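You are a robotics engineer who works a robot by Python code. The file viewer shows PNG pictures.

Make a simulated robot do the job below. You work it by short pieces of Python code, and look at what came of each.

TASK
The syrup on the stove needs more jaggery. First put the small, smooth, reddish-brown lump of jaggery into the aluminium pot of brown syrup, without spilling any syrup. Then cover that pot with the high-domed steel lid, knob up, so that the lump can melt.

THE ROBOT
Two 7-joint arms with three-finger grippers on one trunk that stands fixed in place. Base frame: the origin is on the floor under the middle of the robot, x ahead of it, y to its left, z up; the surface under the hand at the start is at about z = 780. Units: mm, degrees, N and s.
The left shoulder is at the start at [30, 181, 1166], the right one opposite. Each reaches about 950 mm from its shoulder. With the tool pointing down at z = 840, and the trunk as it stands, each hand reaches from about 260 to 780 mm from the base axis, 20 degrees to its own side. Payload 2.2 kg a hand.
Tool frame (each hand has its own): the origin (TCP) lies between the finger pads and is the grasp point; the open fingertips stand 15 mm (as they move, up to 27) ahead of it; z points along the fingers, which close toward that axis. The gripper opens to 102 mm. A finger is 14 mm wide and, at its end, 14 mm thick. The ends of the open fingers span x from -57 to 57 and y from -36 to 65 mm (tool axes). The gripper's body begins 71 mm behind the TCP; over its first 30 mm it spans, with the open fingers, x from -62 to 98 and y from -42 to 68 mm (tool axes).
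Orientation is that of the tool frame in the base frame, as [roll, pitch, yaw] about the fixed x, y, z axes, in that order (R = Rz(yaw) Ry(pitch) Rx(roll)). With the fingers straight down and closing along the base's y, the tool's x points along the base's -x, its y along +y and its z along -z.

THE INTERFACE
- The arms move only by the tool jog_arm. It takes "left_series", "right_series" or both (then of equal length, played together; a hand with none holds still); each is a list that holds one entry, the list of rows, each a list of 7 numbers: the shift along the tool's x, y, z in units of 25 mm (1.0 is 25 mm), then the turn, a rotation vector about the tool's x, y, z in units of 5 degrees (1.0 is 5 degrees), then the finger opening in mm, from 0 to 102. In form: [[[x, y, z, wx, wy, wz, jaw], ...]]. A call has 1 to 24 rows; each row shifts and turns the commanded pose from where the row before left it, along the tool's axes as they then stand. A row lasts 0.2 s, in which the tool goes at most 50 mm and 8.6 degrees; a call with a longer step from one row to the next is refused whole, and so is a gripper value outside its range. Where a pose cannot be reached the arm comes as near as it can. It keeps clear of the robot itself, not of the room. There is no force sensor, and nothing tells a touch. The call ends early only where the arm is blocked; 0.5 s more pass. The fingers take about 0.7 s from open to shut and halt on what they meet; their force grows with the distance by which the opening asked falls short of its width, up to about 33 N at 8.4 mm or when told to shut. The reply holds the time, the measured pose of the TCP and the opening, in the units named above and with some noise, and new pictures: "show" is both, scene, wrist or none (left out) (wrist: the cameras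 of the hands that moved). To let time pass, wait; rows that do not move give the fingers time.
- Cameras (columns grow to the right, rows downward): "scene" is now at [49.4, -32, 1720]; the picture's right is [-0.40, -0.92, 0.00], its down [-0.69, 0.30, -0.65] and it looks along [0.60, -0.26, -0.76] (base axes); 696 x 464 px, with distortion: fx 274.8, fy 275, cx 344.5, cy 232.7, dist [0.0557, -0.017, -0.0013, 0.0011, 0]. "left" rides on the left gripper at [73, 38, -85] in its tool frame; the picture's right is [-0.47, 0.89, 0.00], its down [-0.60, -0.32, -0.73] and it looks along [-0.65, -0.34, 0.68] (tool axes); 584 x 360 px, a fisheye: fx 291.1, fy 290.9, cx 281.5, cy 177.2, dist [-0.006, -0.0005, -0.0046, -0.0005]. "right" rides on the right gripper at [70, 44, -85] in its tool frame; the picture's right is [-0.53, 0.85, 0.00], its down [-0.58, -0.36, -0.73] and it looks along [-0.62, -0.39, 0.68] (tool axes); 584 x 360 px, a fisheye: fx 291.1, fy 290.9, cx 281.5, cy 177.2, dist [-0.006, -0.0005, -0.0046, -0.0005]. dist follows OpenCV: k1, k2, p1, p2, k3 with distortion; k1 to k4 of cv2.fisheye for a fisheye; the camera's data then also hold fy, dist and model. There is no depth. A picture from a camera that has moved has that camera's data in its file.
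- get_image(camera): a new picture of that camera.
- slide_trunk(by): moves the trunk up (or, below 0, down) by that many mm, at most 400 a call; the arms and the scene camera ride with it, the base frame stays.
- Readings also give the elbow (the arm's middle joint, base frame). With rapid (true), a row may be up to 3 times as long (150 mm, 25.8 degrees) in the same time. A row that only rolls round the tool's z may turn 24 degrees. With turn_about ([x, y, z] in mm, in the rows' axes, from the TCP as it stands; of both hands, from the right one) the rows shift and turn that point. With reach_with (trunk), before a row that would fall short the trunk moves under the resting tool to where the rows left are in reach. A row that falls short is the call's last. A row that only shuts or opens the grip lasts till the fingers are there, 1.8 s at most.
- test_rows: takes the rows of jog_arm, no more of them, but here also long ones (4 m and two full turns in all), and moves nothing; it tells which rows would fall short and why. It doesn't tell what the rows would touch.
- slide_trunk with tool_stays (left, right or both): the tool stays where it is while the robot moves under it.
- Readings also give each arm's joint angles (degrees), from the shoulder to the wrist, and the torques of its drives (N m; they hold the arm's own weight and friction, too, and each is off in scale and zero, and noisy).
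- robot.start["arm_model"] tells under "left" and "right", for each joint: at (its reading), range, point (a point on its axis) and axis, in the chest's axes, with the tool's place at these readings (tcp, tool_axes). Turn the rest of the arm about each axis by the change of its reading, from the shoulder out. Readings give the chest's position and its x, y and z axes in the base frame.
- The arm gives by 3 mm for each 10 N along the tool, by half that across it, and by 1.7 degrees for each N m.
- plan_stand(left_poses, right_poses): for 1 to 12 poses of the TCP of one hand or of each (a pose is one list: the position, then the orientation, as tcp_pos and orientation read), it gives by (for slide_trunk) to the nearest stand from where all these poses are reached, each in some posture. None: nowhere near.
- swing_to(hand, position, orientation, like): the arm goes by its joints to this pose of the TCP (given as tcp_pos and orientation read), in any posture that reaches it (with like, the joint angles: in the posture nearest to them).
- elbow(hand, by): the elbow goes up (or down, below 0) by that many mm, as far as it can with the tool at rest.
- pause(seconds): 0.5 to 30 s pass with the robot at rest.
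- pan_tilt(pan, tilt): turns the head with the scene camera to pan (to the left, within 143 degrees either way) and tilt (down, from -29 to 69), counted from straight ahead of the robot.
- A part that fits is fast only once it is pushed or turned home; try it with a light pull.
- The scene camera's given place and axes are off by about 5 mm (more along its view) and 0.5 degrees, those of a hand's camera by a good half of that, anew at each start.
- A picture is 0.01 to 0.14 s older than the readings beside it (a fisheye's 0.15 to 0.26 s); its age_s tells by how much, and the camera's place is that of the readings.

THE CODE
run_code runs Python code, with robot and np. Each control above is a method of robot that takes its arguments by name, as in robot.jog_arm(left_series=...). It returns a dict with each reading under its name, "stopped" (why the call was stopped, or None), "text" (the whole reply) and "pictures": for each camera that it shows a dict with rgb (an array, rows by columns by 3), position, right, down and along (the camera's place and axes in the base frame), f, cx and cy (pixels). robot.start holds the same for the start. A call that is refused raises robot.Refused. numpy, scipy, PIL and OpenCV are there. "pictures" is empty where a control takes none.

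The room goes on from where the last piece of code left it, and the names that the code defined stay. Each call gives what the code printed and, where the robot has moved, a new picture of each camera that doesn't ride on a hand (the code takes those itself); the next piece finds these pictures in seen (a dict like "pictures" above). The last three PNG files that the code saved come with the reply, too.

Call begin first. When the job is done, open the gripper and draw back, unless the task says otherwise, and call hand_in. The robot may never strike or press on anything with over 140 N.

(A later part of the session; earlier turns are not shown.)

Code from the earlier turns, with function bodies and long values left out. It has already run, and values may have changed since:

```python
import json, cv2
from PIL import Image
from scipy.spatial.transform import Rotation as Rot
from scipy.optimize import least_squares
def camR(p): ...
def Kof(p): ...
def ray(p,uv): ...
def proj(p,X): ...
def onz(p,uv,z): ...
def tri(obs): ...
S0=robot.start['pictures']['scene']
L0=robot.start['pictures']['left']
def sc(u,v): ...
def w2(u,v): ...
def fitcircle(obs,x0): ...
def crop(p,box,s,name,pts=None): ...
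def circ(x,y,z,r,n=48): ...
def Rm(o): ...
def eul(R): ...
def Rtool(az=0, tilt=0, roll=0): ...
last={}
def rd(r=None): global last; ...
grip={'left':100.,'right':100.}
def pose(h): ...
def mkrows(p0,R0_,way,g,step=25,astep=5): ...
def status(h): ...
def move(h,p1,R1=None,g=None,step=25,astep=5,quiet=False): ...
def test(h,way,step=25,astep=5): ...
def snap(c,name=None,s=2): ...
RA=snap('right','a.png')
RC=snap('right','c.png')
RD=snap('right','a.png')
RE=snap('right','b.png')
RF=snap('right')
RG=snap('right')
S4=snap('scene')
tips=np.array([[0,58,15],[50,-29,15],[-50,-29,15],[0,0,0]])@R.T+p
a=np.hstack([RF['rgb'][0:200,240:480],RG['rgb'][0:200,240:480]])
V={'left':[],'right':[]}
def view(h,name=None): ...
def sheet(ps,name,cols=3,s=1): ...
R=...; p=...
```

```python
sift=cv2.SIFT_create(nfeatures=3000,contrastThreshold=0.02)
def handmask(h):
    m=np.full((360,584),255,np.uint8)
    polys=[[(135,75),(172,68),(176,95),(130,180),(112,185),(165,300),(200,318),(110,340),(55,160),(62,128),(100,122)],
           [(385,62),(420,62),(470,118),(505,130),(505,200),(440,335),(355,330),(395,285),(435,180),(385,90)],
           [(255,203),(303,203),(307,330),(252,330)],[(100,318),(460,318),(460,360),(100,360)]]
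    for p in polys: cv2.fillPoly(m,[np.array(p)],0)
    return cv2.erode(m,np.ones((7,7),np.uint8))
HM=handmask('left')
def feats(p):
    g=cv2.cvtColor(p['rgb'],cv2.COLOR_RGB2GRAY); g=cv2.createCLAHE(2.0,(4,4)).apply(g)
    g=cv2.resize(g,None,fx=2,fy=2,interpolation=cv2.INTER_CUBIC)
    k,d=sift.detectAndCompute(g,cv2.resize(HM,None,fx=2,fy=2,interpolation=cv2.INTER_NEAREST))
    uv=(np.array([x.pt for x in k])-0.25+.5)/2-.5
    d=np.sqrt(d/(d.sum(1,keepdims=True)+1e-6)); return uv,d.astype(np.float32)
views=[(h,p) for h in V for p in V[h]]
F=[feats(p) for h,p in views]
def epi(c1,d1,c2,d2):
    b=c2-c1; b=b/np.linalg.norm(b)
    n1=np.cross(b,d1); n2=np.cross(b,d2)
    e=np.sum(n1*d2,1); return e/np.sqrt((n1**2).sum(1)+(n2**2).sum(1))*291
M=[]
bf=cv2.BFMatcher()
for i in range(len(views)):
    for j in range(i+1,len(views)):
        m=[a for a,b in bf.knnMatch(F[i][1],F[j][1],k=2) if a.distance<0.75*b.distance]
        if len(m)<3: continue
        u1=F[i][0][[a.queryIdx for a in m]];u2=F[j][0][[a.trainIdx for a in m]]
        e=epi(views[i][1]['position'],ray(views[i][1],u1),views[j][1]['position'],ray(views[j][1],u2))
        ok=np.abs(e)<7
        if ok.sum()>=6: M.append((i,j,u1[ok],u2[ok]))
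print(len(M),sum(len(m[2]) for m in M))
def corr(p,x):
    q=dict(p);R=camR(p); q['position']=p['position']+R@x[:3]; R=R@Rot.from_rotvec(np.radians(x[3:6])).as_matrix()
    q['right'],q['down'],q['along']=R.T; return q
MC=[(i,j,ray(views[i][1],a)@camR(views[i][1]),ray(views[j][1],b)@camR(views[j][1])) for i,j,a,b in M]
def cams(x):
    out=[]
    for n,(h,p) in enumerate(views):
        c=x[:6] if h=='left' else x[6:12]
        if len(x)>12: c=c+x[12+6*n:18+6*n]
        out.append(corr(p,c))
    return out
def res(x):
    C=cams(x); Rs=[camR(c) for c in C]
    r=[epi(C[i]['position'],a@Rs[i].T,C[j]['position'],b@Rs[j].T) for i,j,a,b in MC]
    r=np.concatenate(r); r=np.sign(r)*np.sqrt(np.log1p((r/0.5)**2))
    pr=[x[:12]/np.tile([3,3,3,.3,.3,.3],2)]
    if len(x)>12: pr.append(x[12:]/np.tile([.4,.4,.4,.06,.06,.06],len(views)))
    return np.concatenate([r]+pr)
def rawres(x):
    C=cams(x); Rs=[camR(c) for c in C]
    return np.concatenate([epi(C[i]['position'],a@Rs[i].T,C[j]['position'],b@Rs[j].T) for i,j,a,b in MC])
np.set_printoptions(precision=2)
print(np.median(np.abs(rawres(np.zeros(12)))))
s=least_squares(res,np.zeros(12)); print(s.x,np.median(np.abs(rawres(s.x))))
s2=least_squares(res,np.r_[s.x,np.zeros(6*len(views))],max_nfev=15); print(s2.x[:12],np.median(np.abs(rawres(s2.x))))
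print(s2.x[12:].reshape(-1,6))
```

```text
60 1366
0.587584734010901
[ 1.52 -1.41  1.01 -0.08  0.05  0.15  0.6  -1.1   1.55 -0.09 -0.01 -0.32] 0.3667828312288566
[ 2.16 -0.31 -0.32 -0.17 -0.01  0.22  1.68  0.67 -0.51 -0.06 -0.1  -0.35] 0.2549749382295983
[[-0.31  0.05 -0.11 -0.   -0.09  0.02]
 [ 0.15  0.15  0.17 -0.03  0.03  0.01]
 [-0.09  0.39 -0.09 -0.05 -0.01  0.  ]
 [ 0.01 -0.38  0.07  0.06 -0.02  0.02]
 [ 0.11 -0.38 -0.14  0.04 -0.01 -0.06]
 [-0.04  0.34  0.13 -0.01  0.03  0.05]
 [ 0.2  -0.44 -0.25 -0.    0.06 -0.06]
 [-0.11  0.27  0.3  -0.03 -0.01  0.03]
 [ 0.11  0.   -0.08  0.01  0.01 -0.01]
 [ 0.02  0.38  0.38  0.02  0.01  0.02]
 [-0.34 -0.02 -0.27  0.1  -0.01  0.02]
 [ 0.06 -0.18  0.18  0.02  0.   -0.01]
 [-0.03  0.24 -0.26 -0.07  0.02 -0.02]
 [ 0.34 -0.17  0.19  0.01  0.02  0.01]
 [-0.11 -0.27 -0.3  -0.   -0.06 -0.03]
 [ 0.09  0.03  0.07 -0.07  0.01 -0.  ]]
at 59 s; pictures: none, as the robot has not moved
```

```python
from scipy.ndimage import map_coordinates, gaussian_filter
CAL={'left':s2.x[:6].copy(),'right':s2.x[6:12].copy()}
C=cams(s2.x)
def edges(p,cx,cy,cz,r,win,sign,n=120,thr=6,mask=HM):
    g=gaussian_filter(p['rgb'].astype(float).mean(2),0.6)
    a=proj(p,circ(cx,cy,cz,r,n)); b=proj(p,circ(cx,cy,cz,r+1,n))
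    t=np.roll(a,-1,0)-np.roll(a,1,0); nn=np.c_[t[:,1],-t[:,0]]; nn/=np.linalg.norm(nn,axis=1)[:,None]
    nn*=np.sign(((b-a)*nn).sum(1))[:,None]
    ss=np.arange(-win,win+.01,.25); out=[]
    H,W=g.shape
    for u,d in zip(a,nn):
        if not(6<u[0]<W-6 and 6<u[1]<H-6): continue
        if mask is not None and mask[int(u[1]),int(u[0])]==0: continue
        P=u+ss[:,None]*d
        v=map_coordinates(g,[P[:,1]+.5*d[1],P[:,0]+.5*d[0]],order=1)-map_coordinates(g,[P[:,1]-.5*d[1],P[:,0]-.5*d[0]],order=1)
        v=v*sign if sign else np.abs(v)
        k=v.argmax()
        if v[k]>thr and 0<k<len(ss)-1: out.append(P[k])
    return np.array(out).reshape(-1,2)
def cres(p,uv,x):
    d=ray(p,uv)
    nrm=np.array([x[4],x[5],1]) if len(x)>4 else np.array([0,0,1.])
    def f(d):
        t=((x[:3]-p['position'])@nrm)/(d@nrm); P=p['position']+d*t[:,None]
        return np.linalg.norm(P-x[:3],axis=1)-x[3]
    e=f(d); gx=f(ray(p,uv+[.5,0]))-e; gy=f(ray(p,uv+[0,.5]))-e
    return e/np.hypot(gx,gy)*.5
def fitc(ps,x0,wins,sign,thr=6,verbose=True):
    x=np.array(x0,float)
    for w in wins:
        E=[(p,edges(p,*x[:4],w,sign,thr=thr)) for p in ps]; E=[e for e in E if len(e[1])>8]
        s=least_squares(lambda x:np.concatenate([cres(p,uv,x) for p,uv in E]),x,loss='cauchy',f_scale=.4); x=s.x
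    if verbose: print(x,len(s.fun),np.median(np.abs(s.fun)))
    return x,E
pot,Epot=fitc(C,[805,55,965,111],[5,3,2],-1)
_=fitc(C[:9],pot,[2],-1);_=fitc(C[9:],pot,[2],-1);_=fitc(C,list(pot)+[0,0],[2],-1)
pin,_=fitc(C,[pot[0],pot[1],pot[2],pot[3]-10],[3,2],1)
crop(C[8],(150,0,400,225),5,'a.png',np.vstack([circ(*pot),circ(*pin)]))
crop(C[2],(150,40,380,220),5,'b.png',np.vstack([circ(*pot),circ(*pin)]))
crop(C[12],(210,110,410,260),6,'c.png',np.vstack([circ(*pot),circ(*pin)]))
```

```text
[805.52  56.69 970.67 111.11] 1117 0.2575289646325795
[805.84  56.46 970.33 111.2 ] 701 0.27169821048453674
[806.24  57.8  970.18 111.79] 417 0.26911894707222905
[805.38  56.65 970.85 110.98  -0.    -0.  ] 1118 0.3015476941959826
[805.53  57.2  967.53 100.15] 1003 0.5237861275108697
at 59 s; pictures: a.png, b.png, c.png
```

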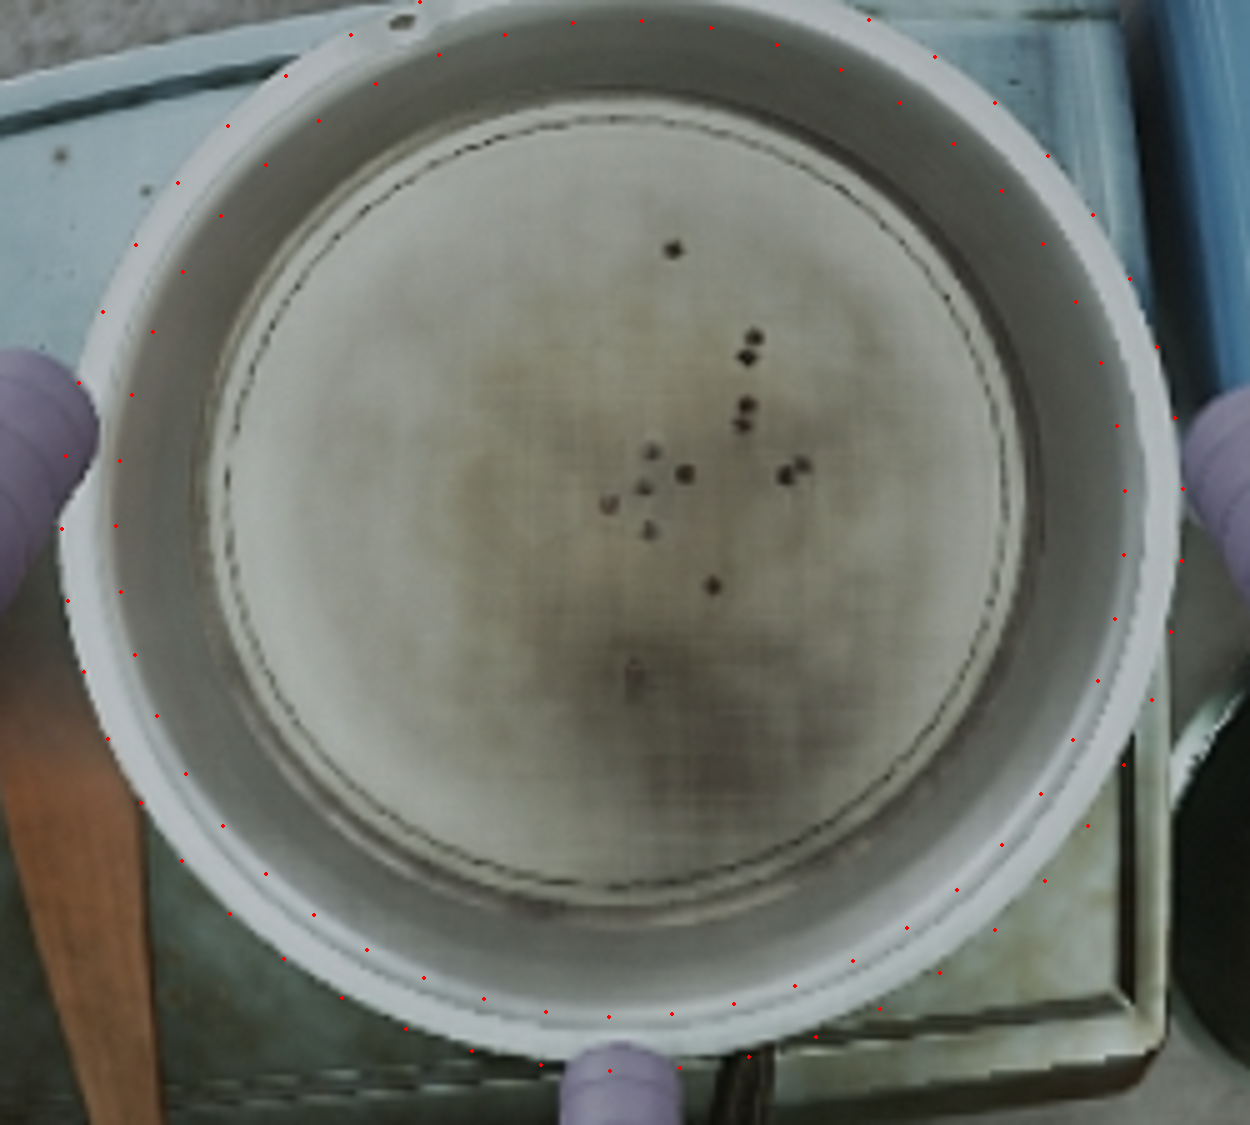

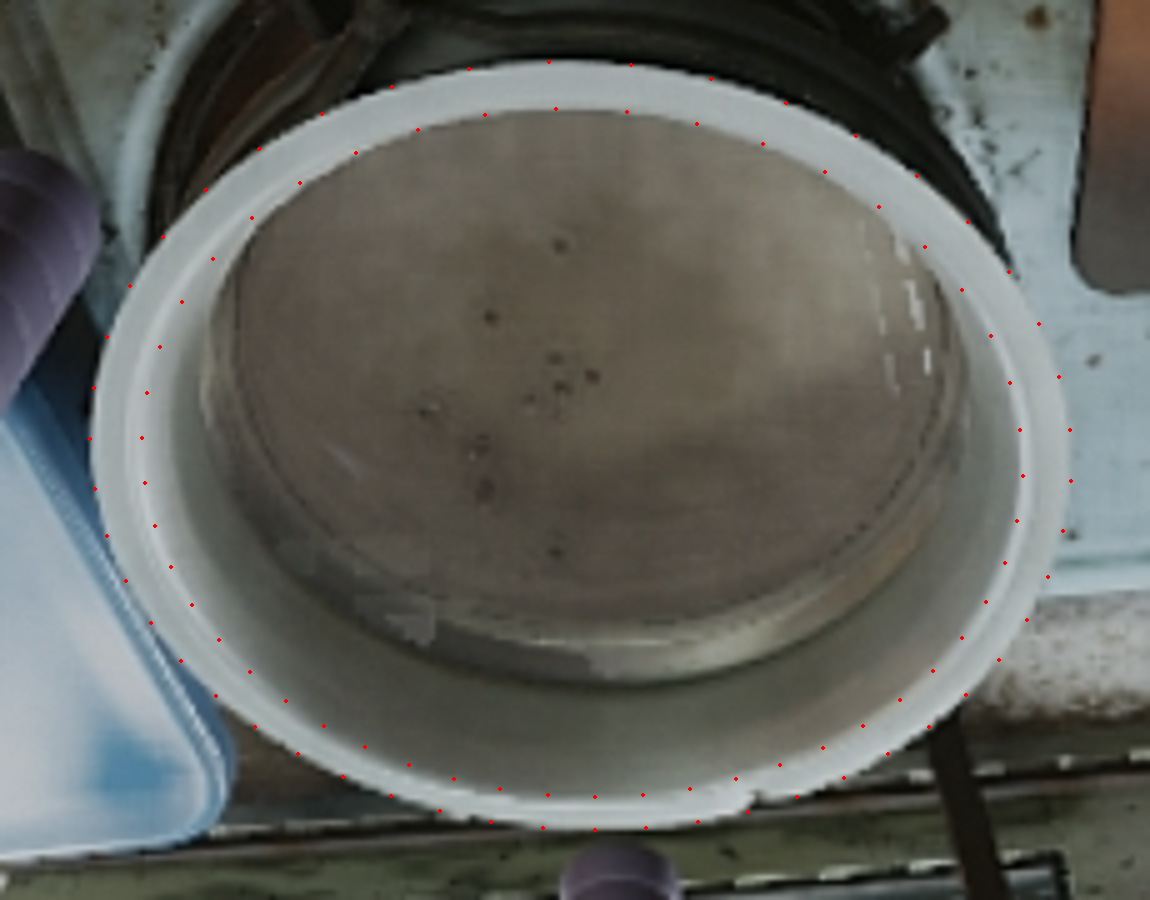

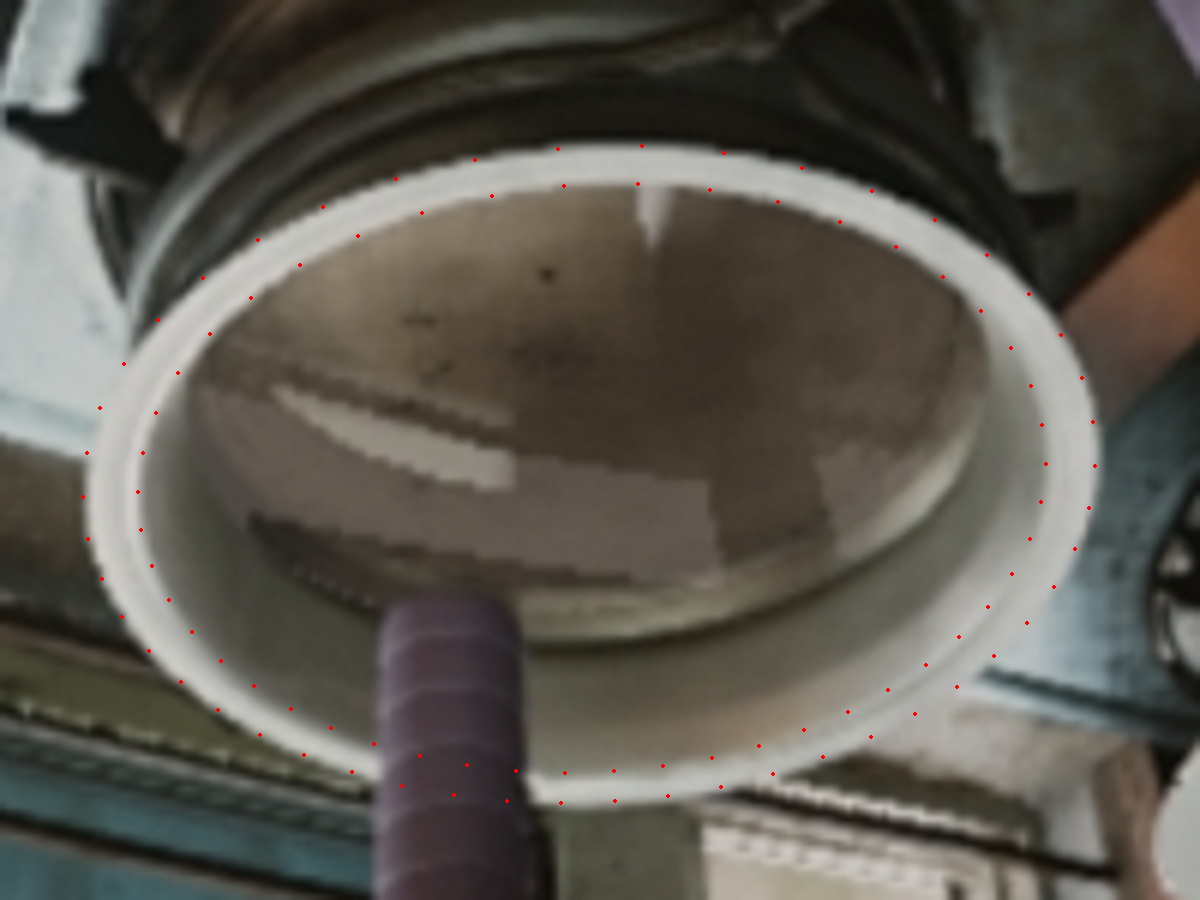

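```python
def cp(box,s,u,v): return ((u+.5)/s-.5+box[0],(v+.5)/s-.5+box[1])
A=lambda u,v:cp((150,0),5,u,v);B=lambda u,v:cp((150,40),5,u,v);Cc=lambda u,v:cp((210,110),6,u,v)
print('spot',tri([(C[8],A(712,586)),(C[2],B(490,317))]))
print('spot',tri([(C[8],A(673,249)),(C[2],B(556,551))]))
print('spot',tri([(C[8],A(685,474)),(C[2],B(529,402))]))
print('spot',tri([(C[8],A(609,504)),(C[2],B(592,377))]))
def zr(p,uv,r):
    d=ray(p,uv)[0]; o=p['position'][:2]-pot[:2]; a=d[:2]@d[:2]; b=2*o@d[:2]; c=o@o-r*r
    t=(-b+np.sqrt(b*b-4*a*c))/2/a; return p['position'][2]+t*d[2]
for r in (92,96,100): print(r,'syrup line',zr(C[2],B(600,686),r),zr(C[12],Cc(600,648),r),zr(C[8],A(620,92),r),zr(C[8],A(1040,500),r),zr(C[8],A(620,925),r),'floor edge',zr(C[2],B(600,640),r))
lv=[C[i] for i in (2,3,4,5,9,10,13,14,15)]
lid,El=fitc(lv,[655,-216,775,100],[6,4,2.5,2],0,thr=5)
K0=np.array([[654,-215.5,863]])
ims=[]
for p in [C[i] for i in (3,4,5,9,10,13,14,15)]:
    u,v=proj(p,[[lid[0],lid[1],800]])[0].astype(int)
    ims.append(np.array(crop(p,(u-80,v-80,u+80,v+80),3,'t.png',np.vstack([circ(*lid),K0]))))
Image.fromarray(np.vstack([np.hstack(ims[:4]),np.hstack(ims[4:])])).save('a.png')
import os; os.remove('t.png')
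```

```text
spot (array([786.28,  36.43, 908.35]), [array([0.9, 0.1]), array([0.8, 0. ])])
spot (array([865.98,  38.24, 908.67]), [array([0.7, 0.1]), array([0.6, 0. ])])
spot (array([813.14,  40.75, 909.18]), [array([0.5, 0.1]), array([0.4, 0. ])])
spot (array([807.83,  58.54, 909.05]), [array([0.7, 0.1]), array([0.7, 0. ])])
92 syrup line 933.4407148816458 933.0912187581389 940.9194313389073 933.1989868263954 932.0210333119788 floor edge 914.9083685698295
96 syrup line 929.7170586111249 930.295212014363 925.1666265557259 920.0947763508238 920.1442552441017 floor edge 910.9429820203457
100 syrup line 925.9942896002935 927.4992052871501 909.4159229788818 907.002000867388 908.2684418120591 floor edge 906.9784316307392
[ 651.99 -213.65  784.96   91.58] 593 0.4924661039029672
at 59 s; pictures: a.png
```

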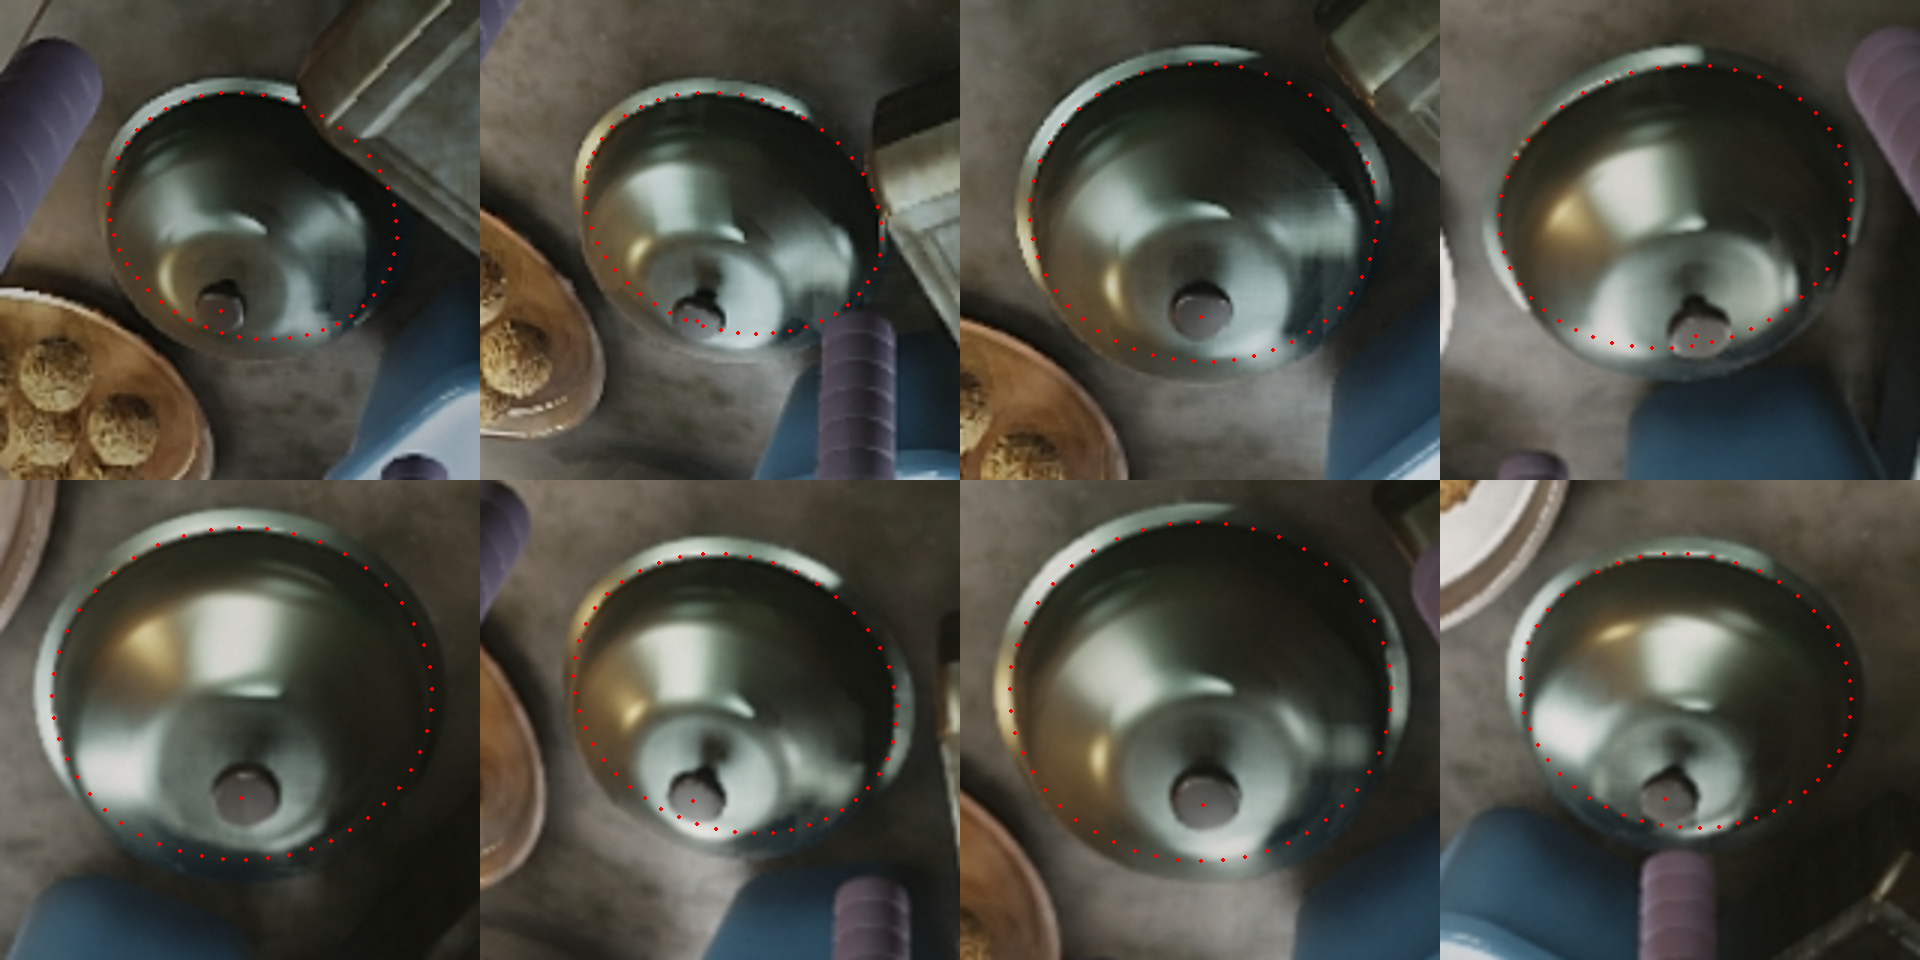

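```python
lido,El=fitc(lv,[652,-213.6,782,102],[2.5,2,1.5],-1,thr=5)
idx=(3,4,5,9,10,13,14,15)
kp=[(221,312),(698-480,321),(1201-960,316),(1700-1440,335),(246,799-480),(696-480,801-480),(1205-960,806-480),(1668-1440,801-480)]
obs=[]
for i,k in zip(idx,kp):
    u,v=proj(C[i],[[lid[0],lid[1],800]])[0].astype(int); obs.append((C[i],np.array(cp((u-80,v-80),3,*k))))
knob,e=tri(obs); print(knob,e)
P=[]
for i,j,a,b in M:
    for u1,u2 in zip(a,b):
        d1=ray(C[i],u1)[0];d2=ray(C[j],u2)[0]
        if d1@d2>0.975: continue
        X,e=tri([(C[i],u1),(C[j],u2)])
        if np.abs(e).max()<.6: P.append(X)
P=np.array(P); q=P[(P[:,0]>470)&(P[:,0]<760)&(np.abs(P[:,2]-778)<12)&(P[:,1]>-330)]
print(len(q),np.sort(q[:,2]))
L=np.array([[503,-51,790]])
ims=[]
for i in (0,1,3,4,8,9,10,11,13,15):
    p=C[i];u,v=proj(p,L)[0].astype(int)
    ims.append(np.array(crop(p,(u-20,v-20,u+20,v+20),9,'a.png',L)))
Image.fromarray(np.vstack([np.hstack(ims[:5]),np.hstack(ims[5:])])).save('a.png')
RDc=corr(RD,CAL['right']);RCc=corr(RC,CAL['right'])
kk=np.vstack([circ(*knob,14,16),circ(knob[0],knob[1],knob[2]-24,5,8)])
crop(RDc,(215,200,295,270),14,'b.png',kk)
```

```text
[ 652.79 -213.94  782.04  100.22] 423 0.256415328319625
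[ 653.26 -214.1   864.3 ] [array([-0. , -0.6]), array([ 0. , -0.1]), array([0.3, 0. ]), array([-0.1,  0.5]), array([-0.4,  0.2]), array([-0.5,  0. ]), array([-0.3, -0.6]), array([-0. ,  0.3])]
78 [770.64 771.79 775.05 775.49 776.02 776.04 776.07 776.09 776.13 776.14
 776.15 776.19 776.34 776.36 776.36 776.39 776.41 776.42 776.62 776.77
 776.78 776.8  776.85 776.87 776.87 776.89 776.93 777.03 777.03 777.18
 777.18 777.3  777.31 777.32 777.34 777.37 777.38 777.39 777.39 777.42
 777.46 777.47 777.52 777.6  777.62 777.63 777.65 777.69 777.81 777.85
 777.86 777.93 778.02 778.06 778.07 778.1  778.16 778.16 778.17 778.19
 778.34 778.45 778.55 778.61 778.92 778.97 779.49 779.53 779.55 779.95
 780.48 780.48 780.77 781.66 784.59 786.47 787.36 789.81]
at 59 s; pictures: a.png, b.png
```

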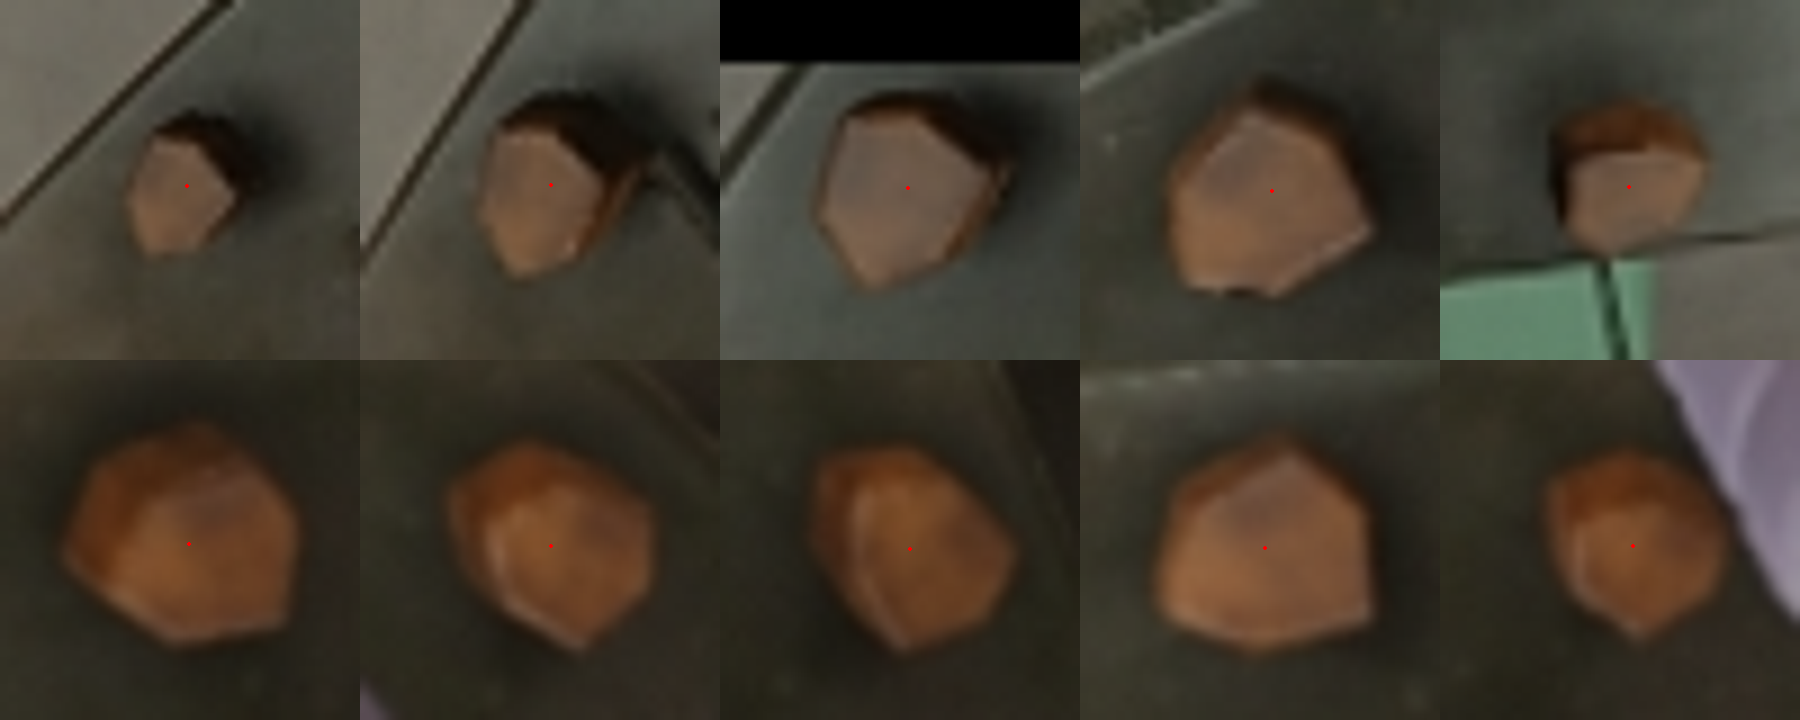

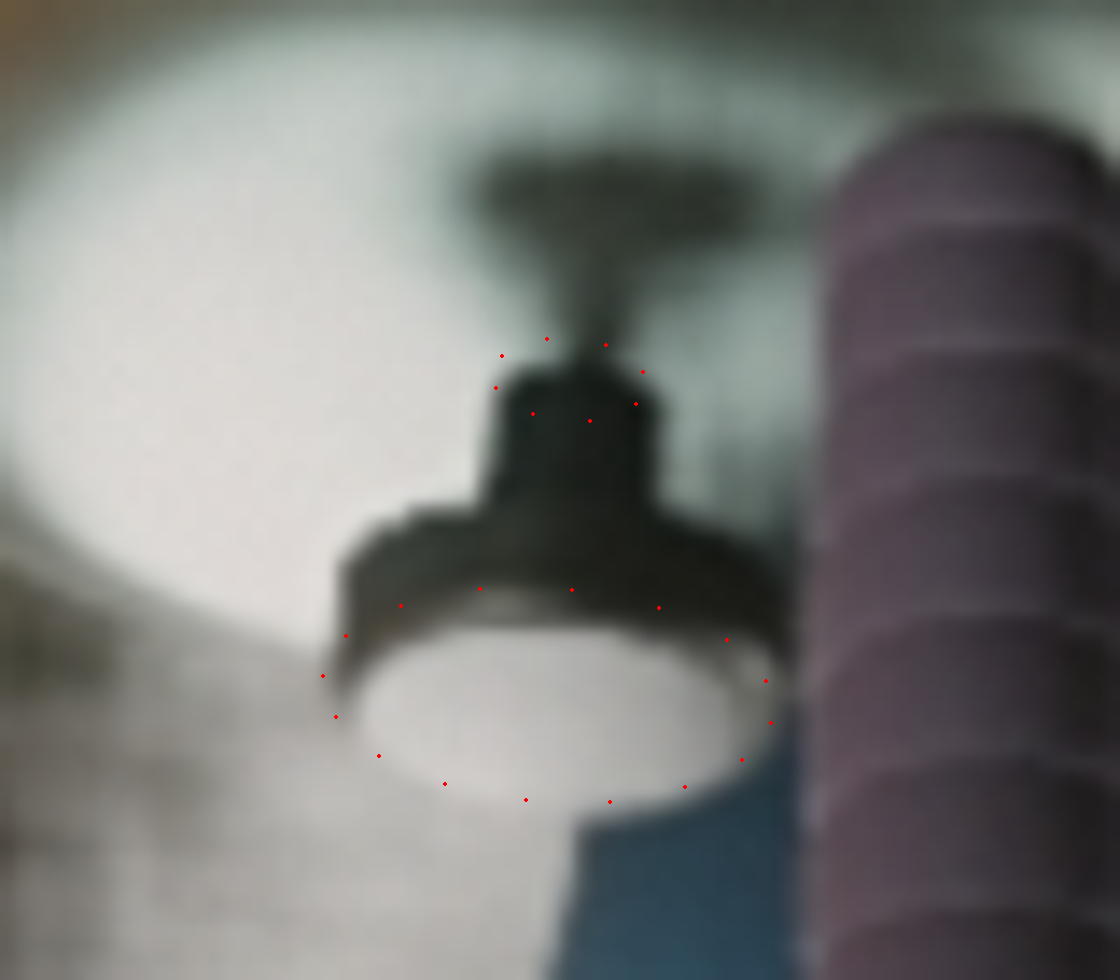

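```python
print('handle end',tri([(C[0],np.array([137,27.])),(C[1],np.array([118,24.])),(C[6],np.array([118,52.]))]))
# visual hull of the lump
gx,gy,gz=np.meshgrid(np.arange(475,530,1.),np.arange(-80,-20,1.),np.arange(778,812,1.),indexing='ij')
G=np.c_[gx.ravel(),gy.ravel(),gz.ravel()]; keep=np.zeros(len(G))
vs=[C[i] for i in (0,3,4,8,9,10,11,13,15)]
for p in vs:
    im=p['rgb'].astype(float); m=((im[...,0]-im[...,1])/(im.sum(2)+25)>0.035)&(im[...,0]>im[...,2]*1.15)
    u,v=proj(p,L)[0].astype(int); mm=np.zeros(m.shape,np.uint8); mm[max(v-16,0):v+16,u-16:u+16]=m[max(v-16,0):v+16,u-16:u+16]
    n,lab=cv2.connectedComponents(mm); pts=np.argwhere(lab==lab[v,u])[:,::-1]
    hull=np.zeros(m.shape,np.uint8); cv2.fillConvexPoly(hull,cv2.convexHull(pts.astype(np.int32)),1)
    uv=proj(p,G); keep+=map_coordinates(hull.astype(float),[uv[:,1],uv[:,0]],order=1)>.4
H=G[keep>=len(vs)-1]
for z in range(778,812,3):
    q=H[H[:,2]==z]
    if len(q): print(z,len(q),q.mean(0),q[:,0].min(),q[:,0].max(),q[:,1].min(),q[:,1].max())
def lp(i,u,v):
    a,b=proj(C[i],L)[0].astype(int); return (C[i],np.array(cp((a-20,b-20),9,u,v)))
print(tri([lp(4,1375-1080,232),lp(9,290,625-360),lp(13,1375-1080,615-360),lp(10,582-360,652-360),lp(11,903-720,655-360)]))
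```

```text
handle end (array([546.14,  72.42, 930.76]), [array([-2.5,  0.1]), array([0. , 3.6]), array([ 0.2, -5.3])])
778 803 [503.44 -52.35 778.  ] 487.0 518.0 -69.0 -37.0
781 886 [503.26 -52.31 781.  ] 486.0 518.0 -70.0 -36.0
784 961 [503.24 -52.16 784.  ] 486.0 519.0 -70.0 -35.0
787 993 [503.31 -51.43 787.  ] 486.0 519.0 -69.0 -34.0
790 1006 [503.35 -50.98 790.  ] 486.0 519.0 -69.0 -33.0
793 976 [503.65 -50.56 793.  ] 487.0 519.0 -69.0 -33.0
796 933 [503.7  -49.83 796.  ] 487.0 519.0 -68.0 -33.0
799 845 [503.48 -49.57 799.  ] 487.0 518.0 -67.0 -34.0
802 744 [503.55 -49.6  802.  ] 488.0 517.0 -66.0 -34.0
805 627 [503.79 -49.7  805.  ] 489.0 516.0 -64.0 -34.0
808 507 [504.02 -49.61 808.  ] 490.0 516.0 -62.0 -35.0
811 385 [504.3  -49.72 811.  ] 492.0 515.0 -61.0 -37.0
(array([513.47, -37.63, 797.74]), [array([ 0.3, -0.6]), array([-0.4,  0.2]), array([-0.6,  0.2]), array([-0. ,  0.2]), array([0.3, 0.2])])
at 59 s; pictures: none, as the robot has not moved
```

```python
print(test('left',[([700,60,1150],Rtool(-9,15,70)),([520,-40,1120],Rtool(-10,0)),([503,-51,900],Rtool(-10,0)),([503,-51,805],Rtool(-10,0))]))
move('left',[700,60,1150],Rtool(-9,15,70),step=35,astep=7)
move('left',[503,-51,1100],Rtool(-10,0),step=35,astep=7)
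def setg(h,g,n=1):
    grip[h]=float(g); r=rd(robot.jog_arm(**{h+'_series':[[[0,0,0,0,0,0,float(g)]]*n]})); print('grip',r[h+'_grip_width']); return r
FG={}
for g in (100,70,50,30,15,0):
    setg('left',g); rd(robot.pause(seconds=.6)); FG[g]=(snap('left'),snap('scene'),pose('left'),last['left_grip_width'])
sheet([FG[g][0] for g in FG],'a.png')
setg('left',70)
```

```text
every row is in reach
left [ 699.    60.2 1150.3] [165.4   5.  100.3] grip 100.0 q [-16.1, 41.5, 7.7, 59.8, -23.7, 62.4, -56.1] elb [308.8, 185.0, 1414.7] chest 1164.4 stop None
  err [-1.   0.2  0.3] [ 0.16 -0.44 -0.03]
left [ 502.9  -49.2 1100.3] [-179.9   -0.1  170.3] grip 100.0 q [-30.1, 30.3, 13.6, 85.5, -19.5, 62.2, 31.1] elb [245.8, 153.7, 1458.2] chest 1161.3 stop None
  err [-0.1  1.8  0.3] [-0.08  0.12  0.3 ]
grip 100.0
grip 68.2
grip 47.9
grip 28.2
grip 13.0
grip 0.0
grip 67.7
at 74 s; pictures: scene, a.png
```

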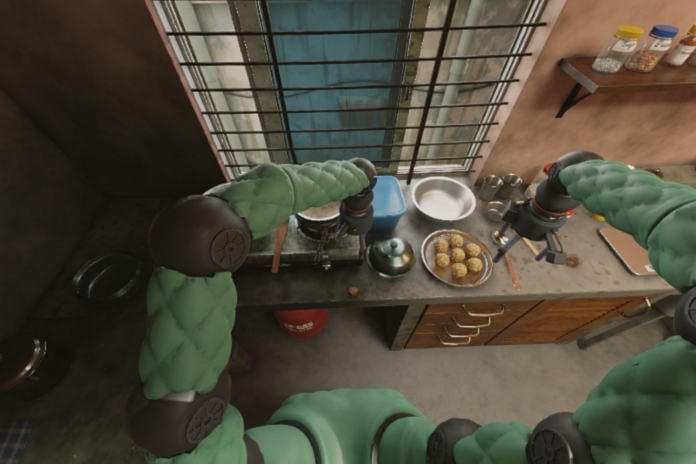

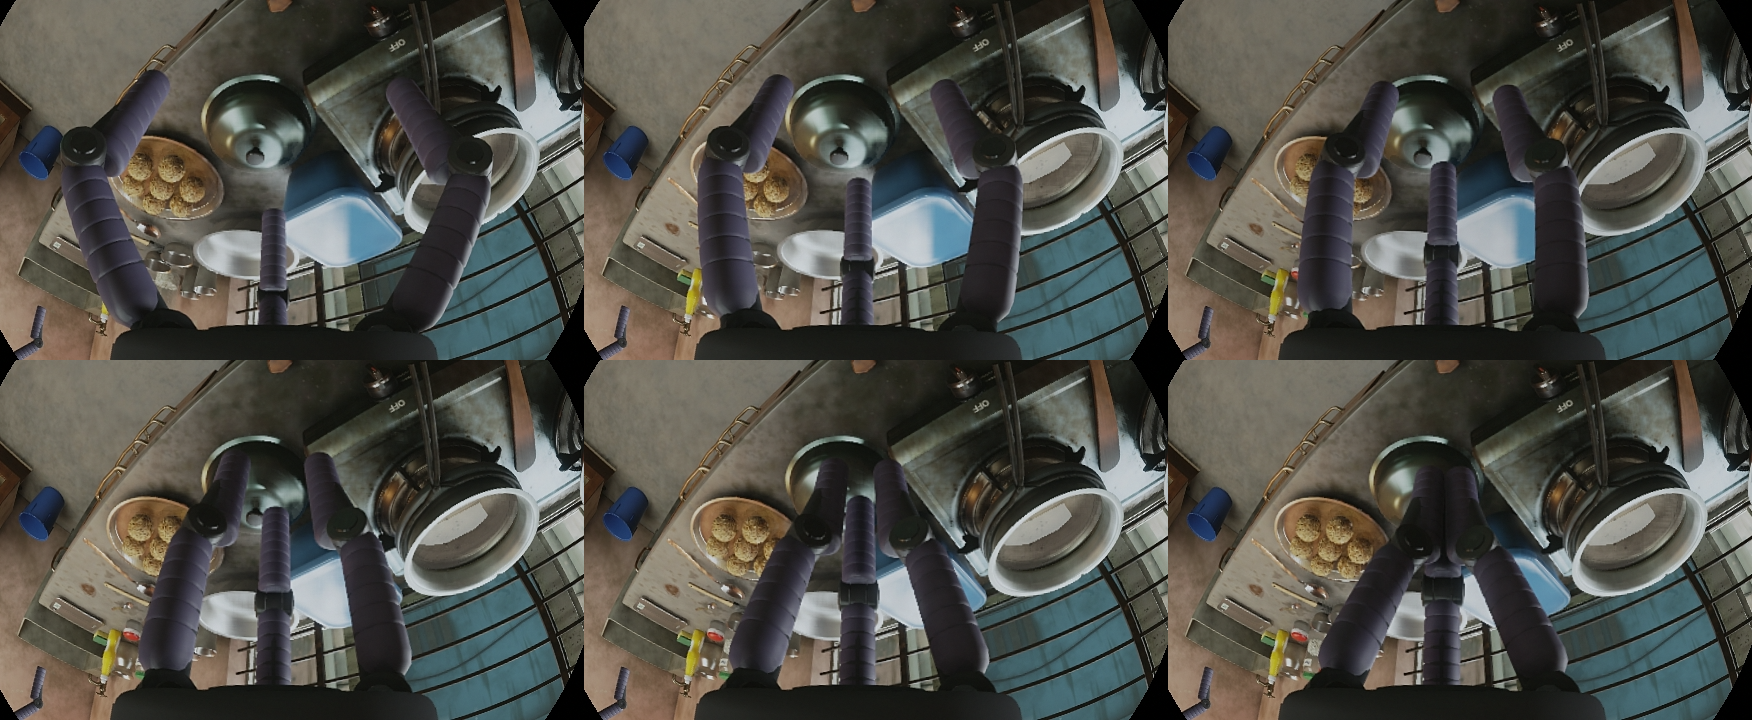

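```python
for g,uv in ((100,(273,208)),(70,(274,178)),(50,(274,162)),(30,(275,147)),(15,(275,136))):
    q,_,(p,R),w=FG[g]; q=corr(q,CAL['left'])
    col=q['rgb'][uv[1]-5:uv[1]+6,uv[0]].mean(1)
    d=R.T@ray(q,uv)[0]; o=R.T@(q['position']-p)
    e=np.array([-np.cos(np.pi/6),-.5,0])
    t=(w/2-o@e)/(d@e); print(g,w,'inner-face hit',o+t*d,col.astype(int))
ims=[]
for g in (100,50,30):
    q,_,(p,R),w=FG[g]; q=corr(q,CAL['left'])
    pts=[]
    for a in (90,210,330):
        e=np.array([np.cos(np.radians(a)),np.sin(np.radians(a)),0])
        for z in (0,10,20,30): pts.append(p+R@(e*w/2+[0,0,z]))
    ims.append(np.array(crop(q,(110,50,450,260),3,'a.png',np.array(pts))))
Image.fromarray(np.vstack(ims)).save('a.png')
```

```text
100 100.0 inner-face hit [-43.54 -24.59  15.14] [75 78 83 84 88 52 32 36 40 40 41]
70 68.2 inner-face hit [-29.52 -17.06  23.38] [143 145 148 147  91  49  32  37  39  40  44]
50 47.9 inner-face hit [-20.61 -12.21  25.31] [167 170 174 184  80  23  32  36  37  39  39]
30 28.2 inner-face hit [-11.62  -8.07  25.43] [156 165 173 154  95  32  29  35  37  38  42]
15 13.0 inner-face hit [-4.74 -4.79 25.33] [91 90 87 85 46 19 24 26 27 27 27]
at 74 s; pictures: a.png
```

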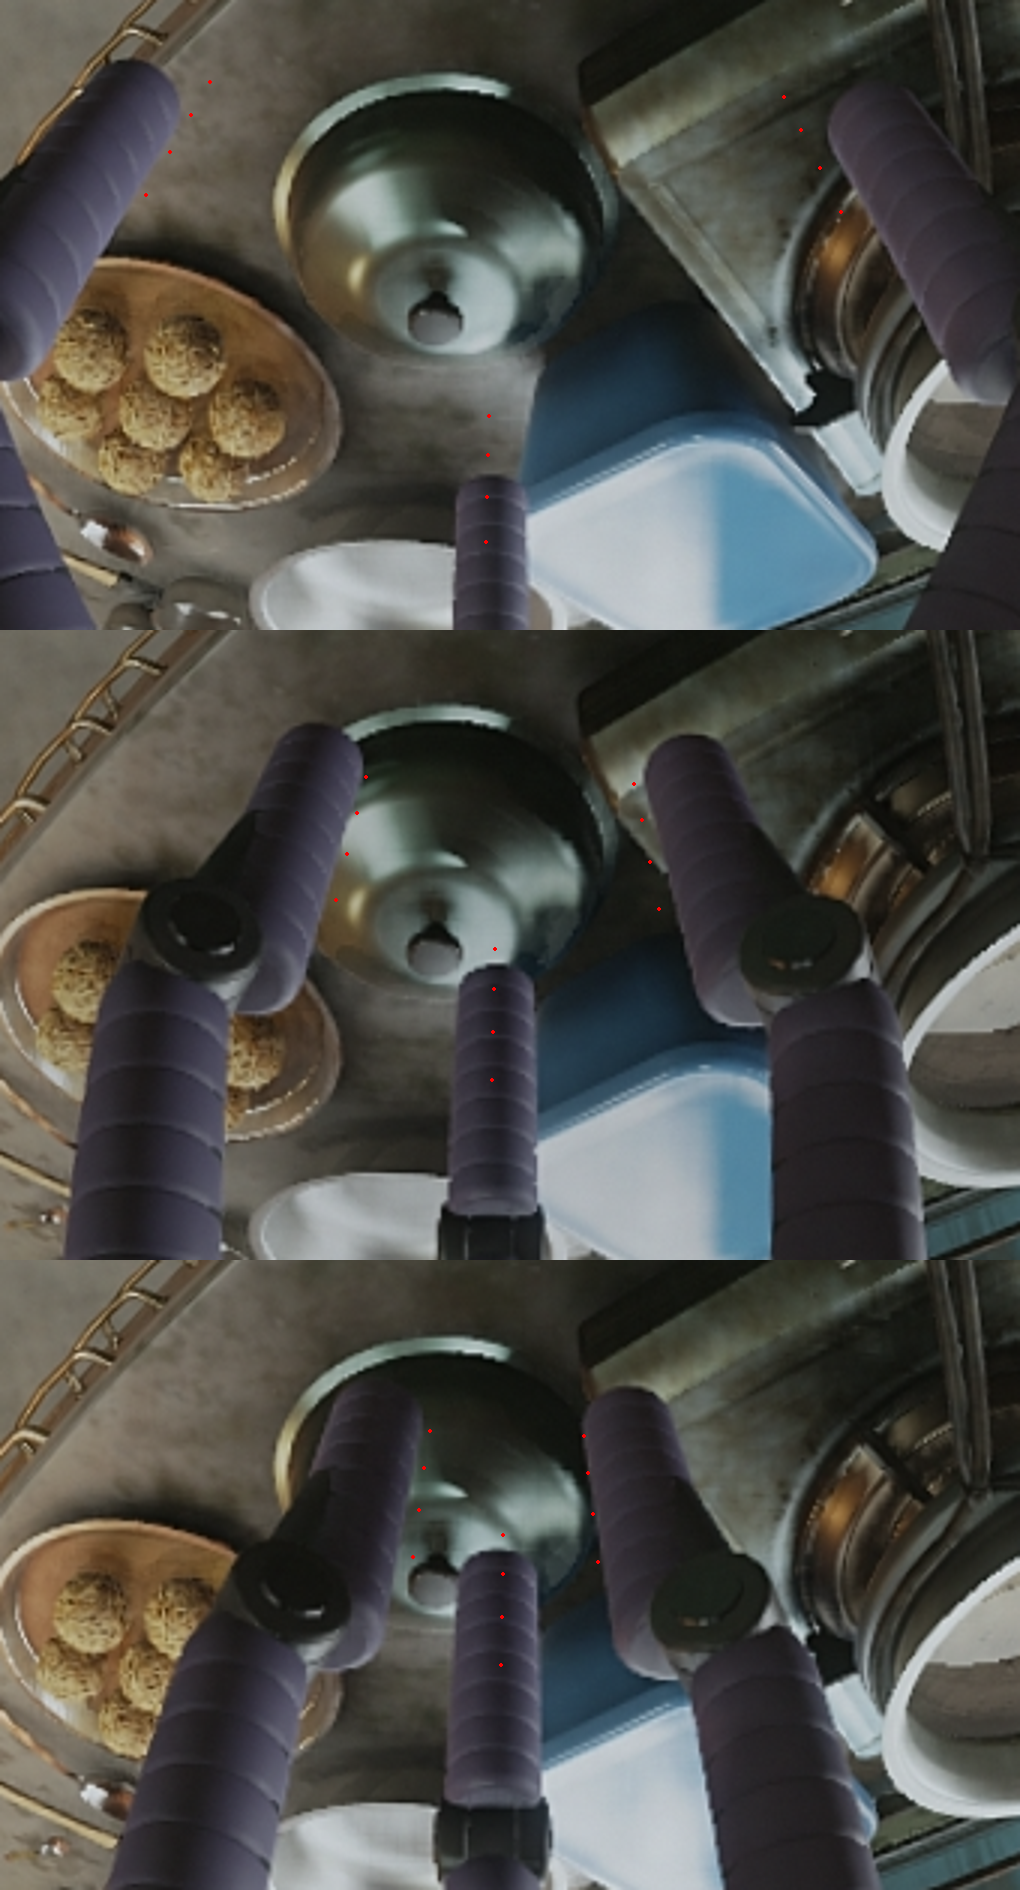

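```python
def goto(h,p,R,g=None,step=25,astep=5,tol=.7,n=2):
    move(h,p,R,g,step,astep,quiet=True)
    for i in range(n):
        q,Q=pose(h)
        if np.linalg.norm(q-p)<tol and np.degrees(Rot.from_matrix(Q@R.T).magnitude())<.25: break
        move(h,p,R,None,step,astep,quiet=True)
    status(h)
def cv(h):
    return corr(view(h),CAL[h])
Rl=Rtool(-10,0)
move('left',[503.3,-51,930],Rl,g=70)
q1=cv('left')
goto('left',[503.3,-51,865],Rl,step=15)
q2=cv('left')
LL=np.vstack([circ(503.3,-51,797.7,16,16),circ(503.3,-51,777.4,16,16),[[513.47,-37.63,797.74]]])
crop(q1,(180,0,380,150),6,'a.png',LL);crop(q2,(180,0,380,200),6,'b.png',LL)
```

```text
left [504.3 -52.1 930.7] [-179.9   -0.1  170.1] grip 68.3 q [-24.7, 40.3, 22.9, 85.4, -26.9, 43.2, 36.4] elb [306.8, 129.0, 1388.4] chest 1161.3 stop None
  err [ 1.  -1.1  0.7] [-0.08  0.12  0.1 ]
left [503.8 -49.7 864. ] [180.   -0.2 170. ] grip 68.3 q [-22.2, 46.1, 25.7, 82.4, -31.0, 37.8, 38.9] elb [332.0, 117.0, 1344.8] chest 1161.3 stop None
at 80 s; pictures: scene, a.png, b.png
```

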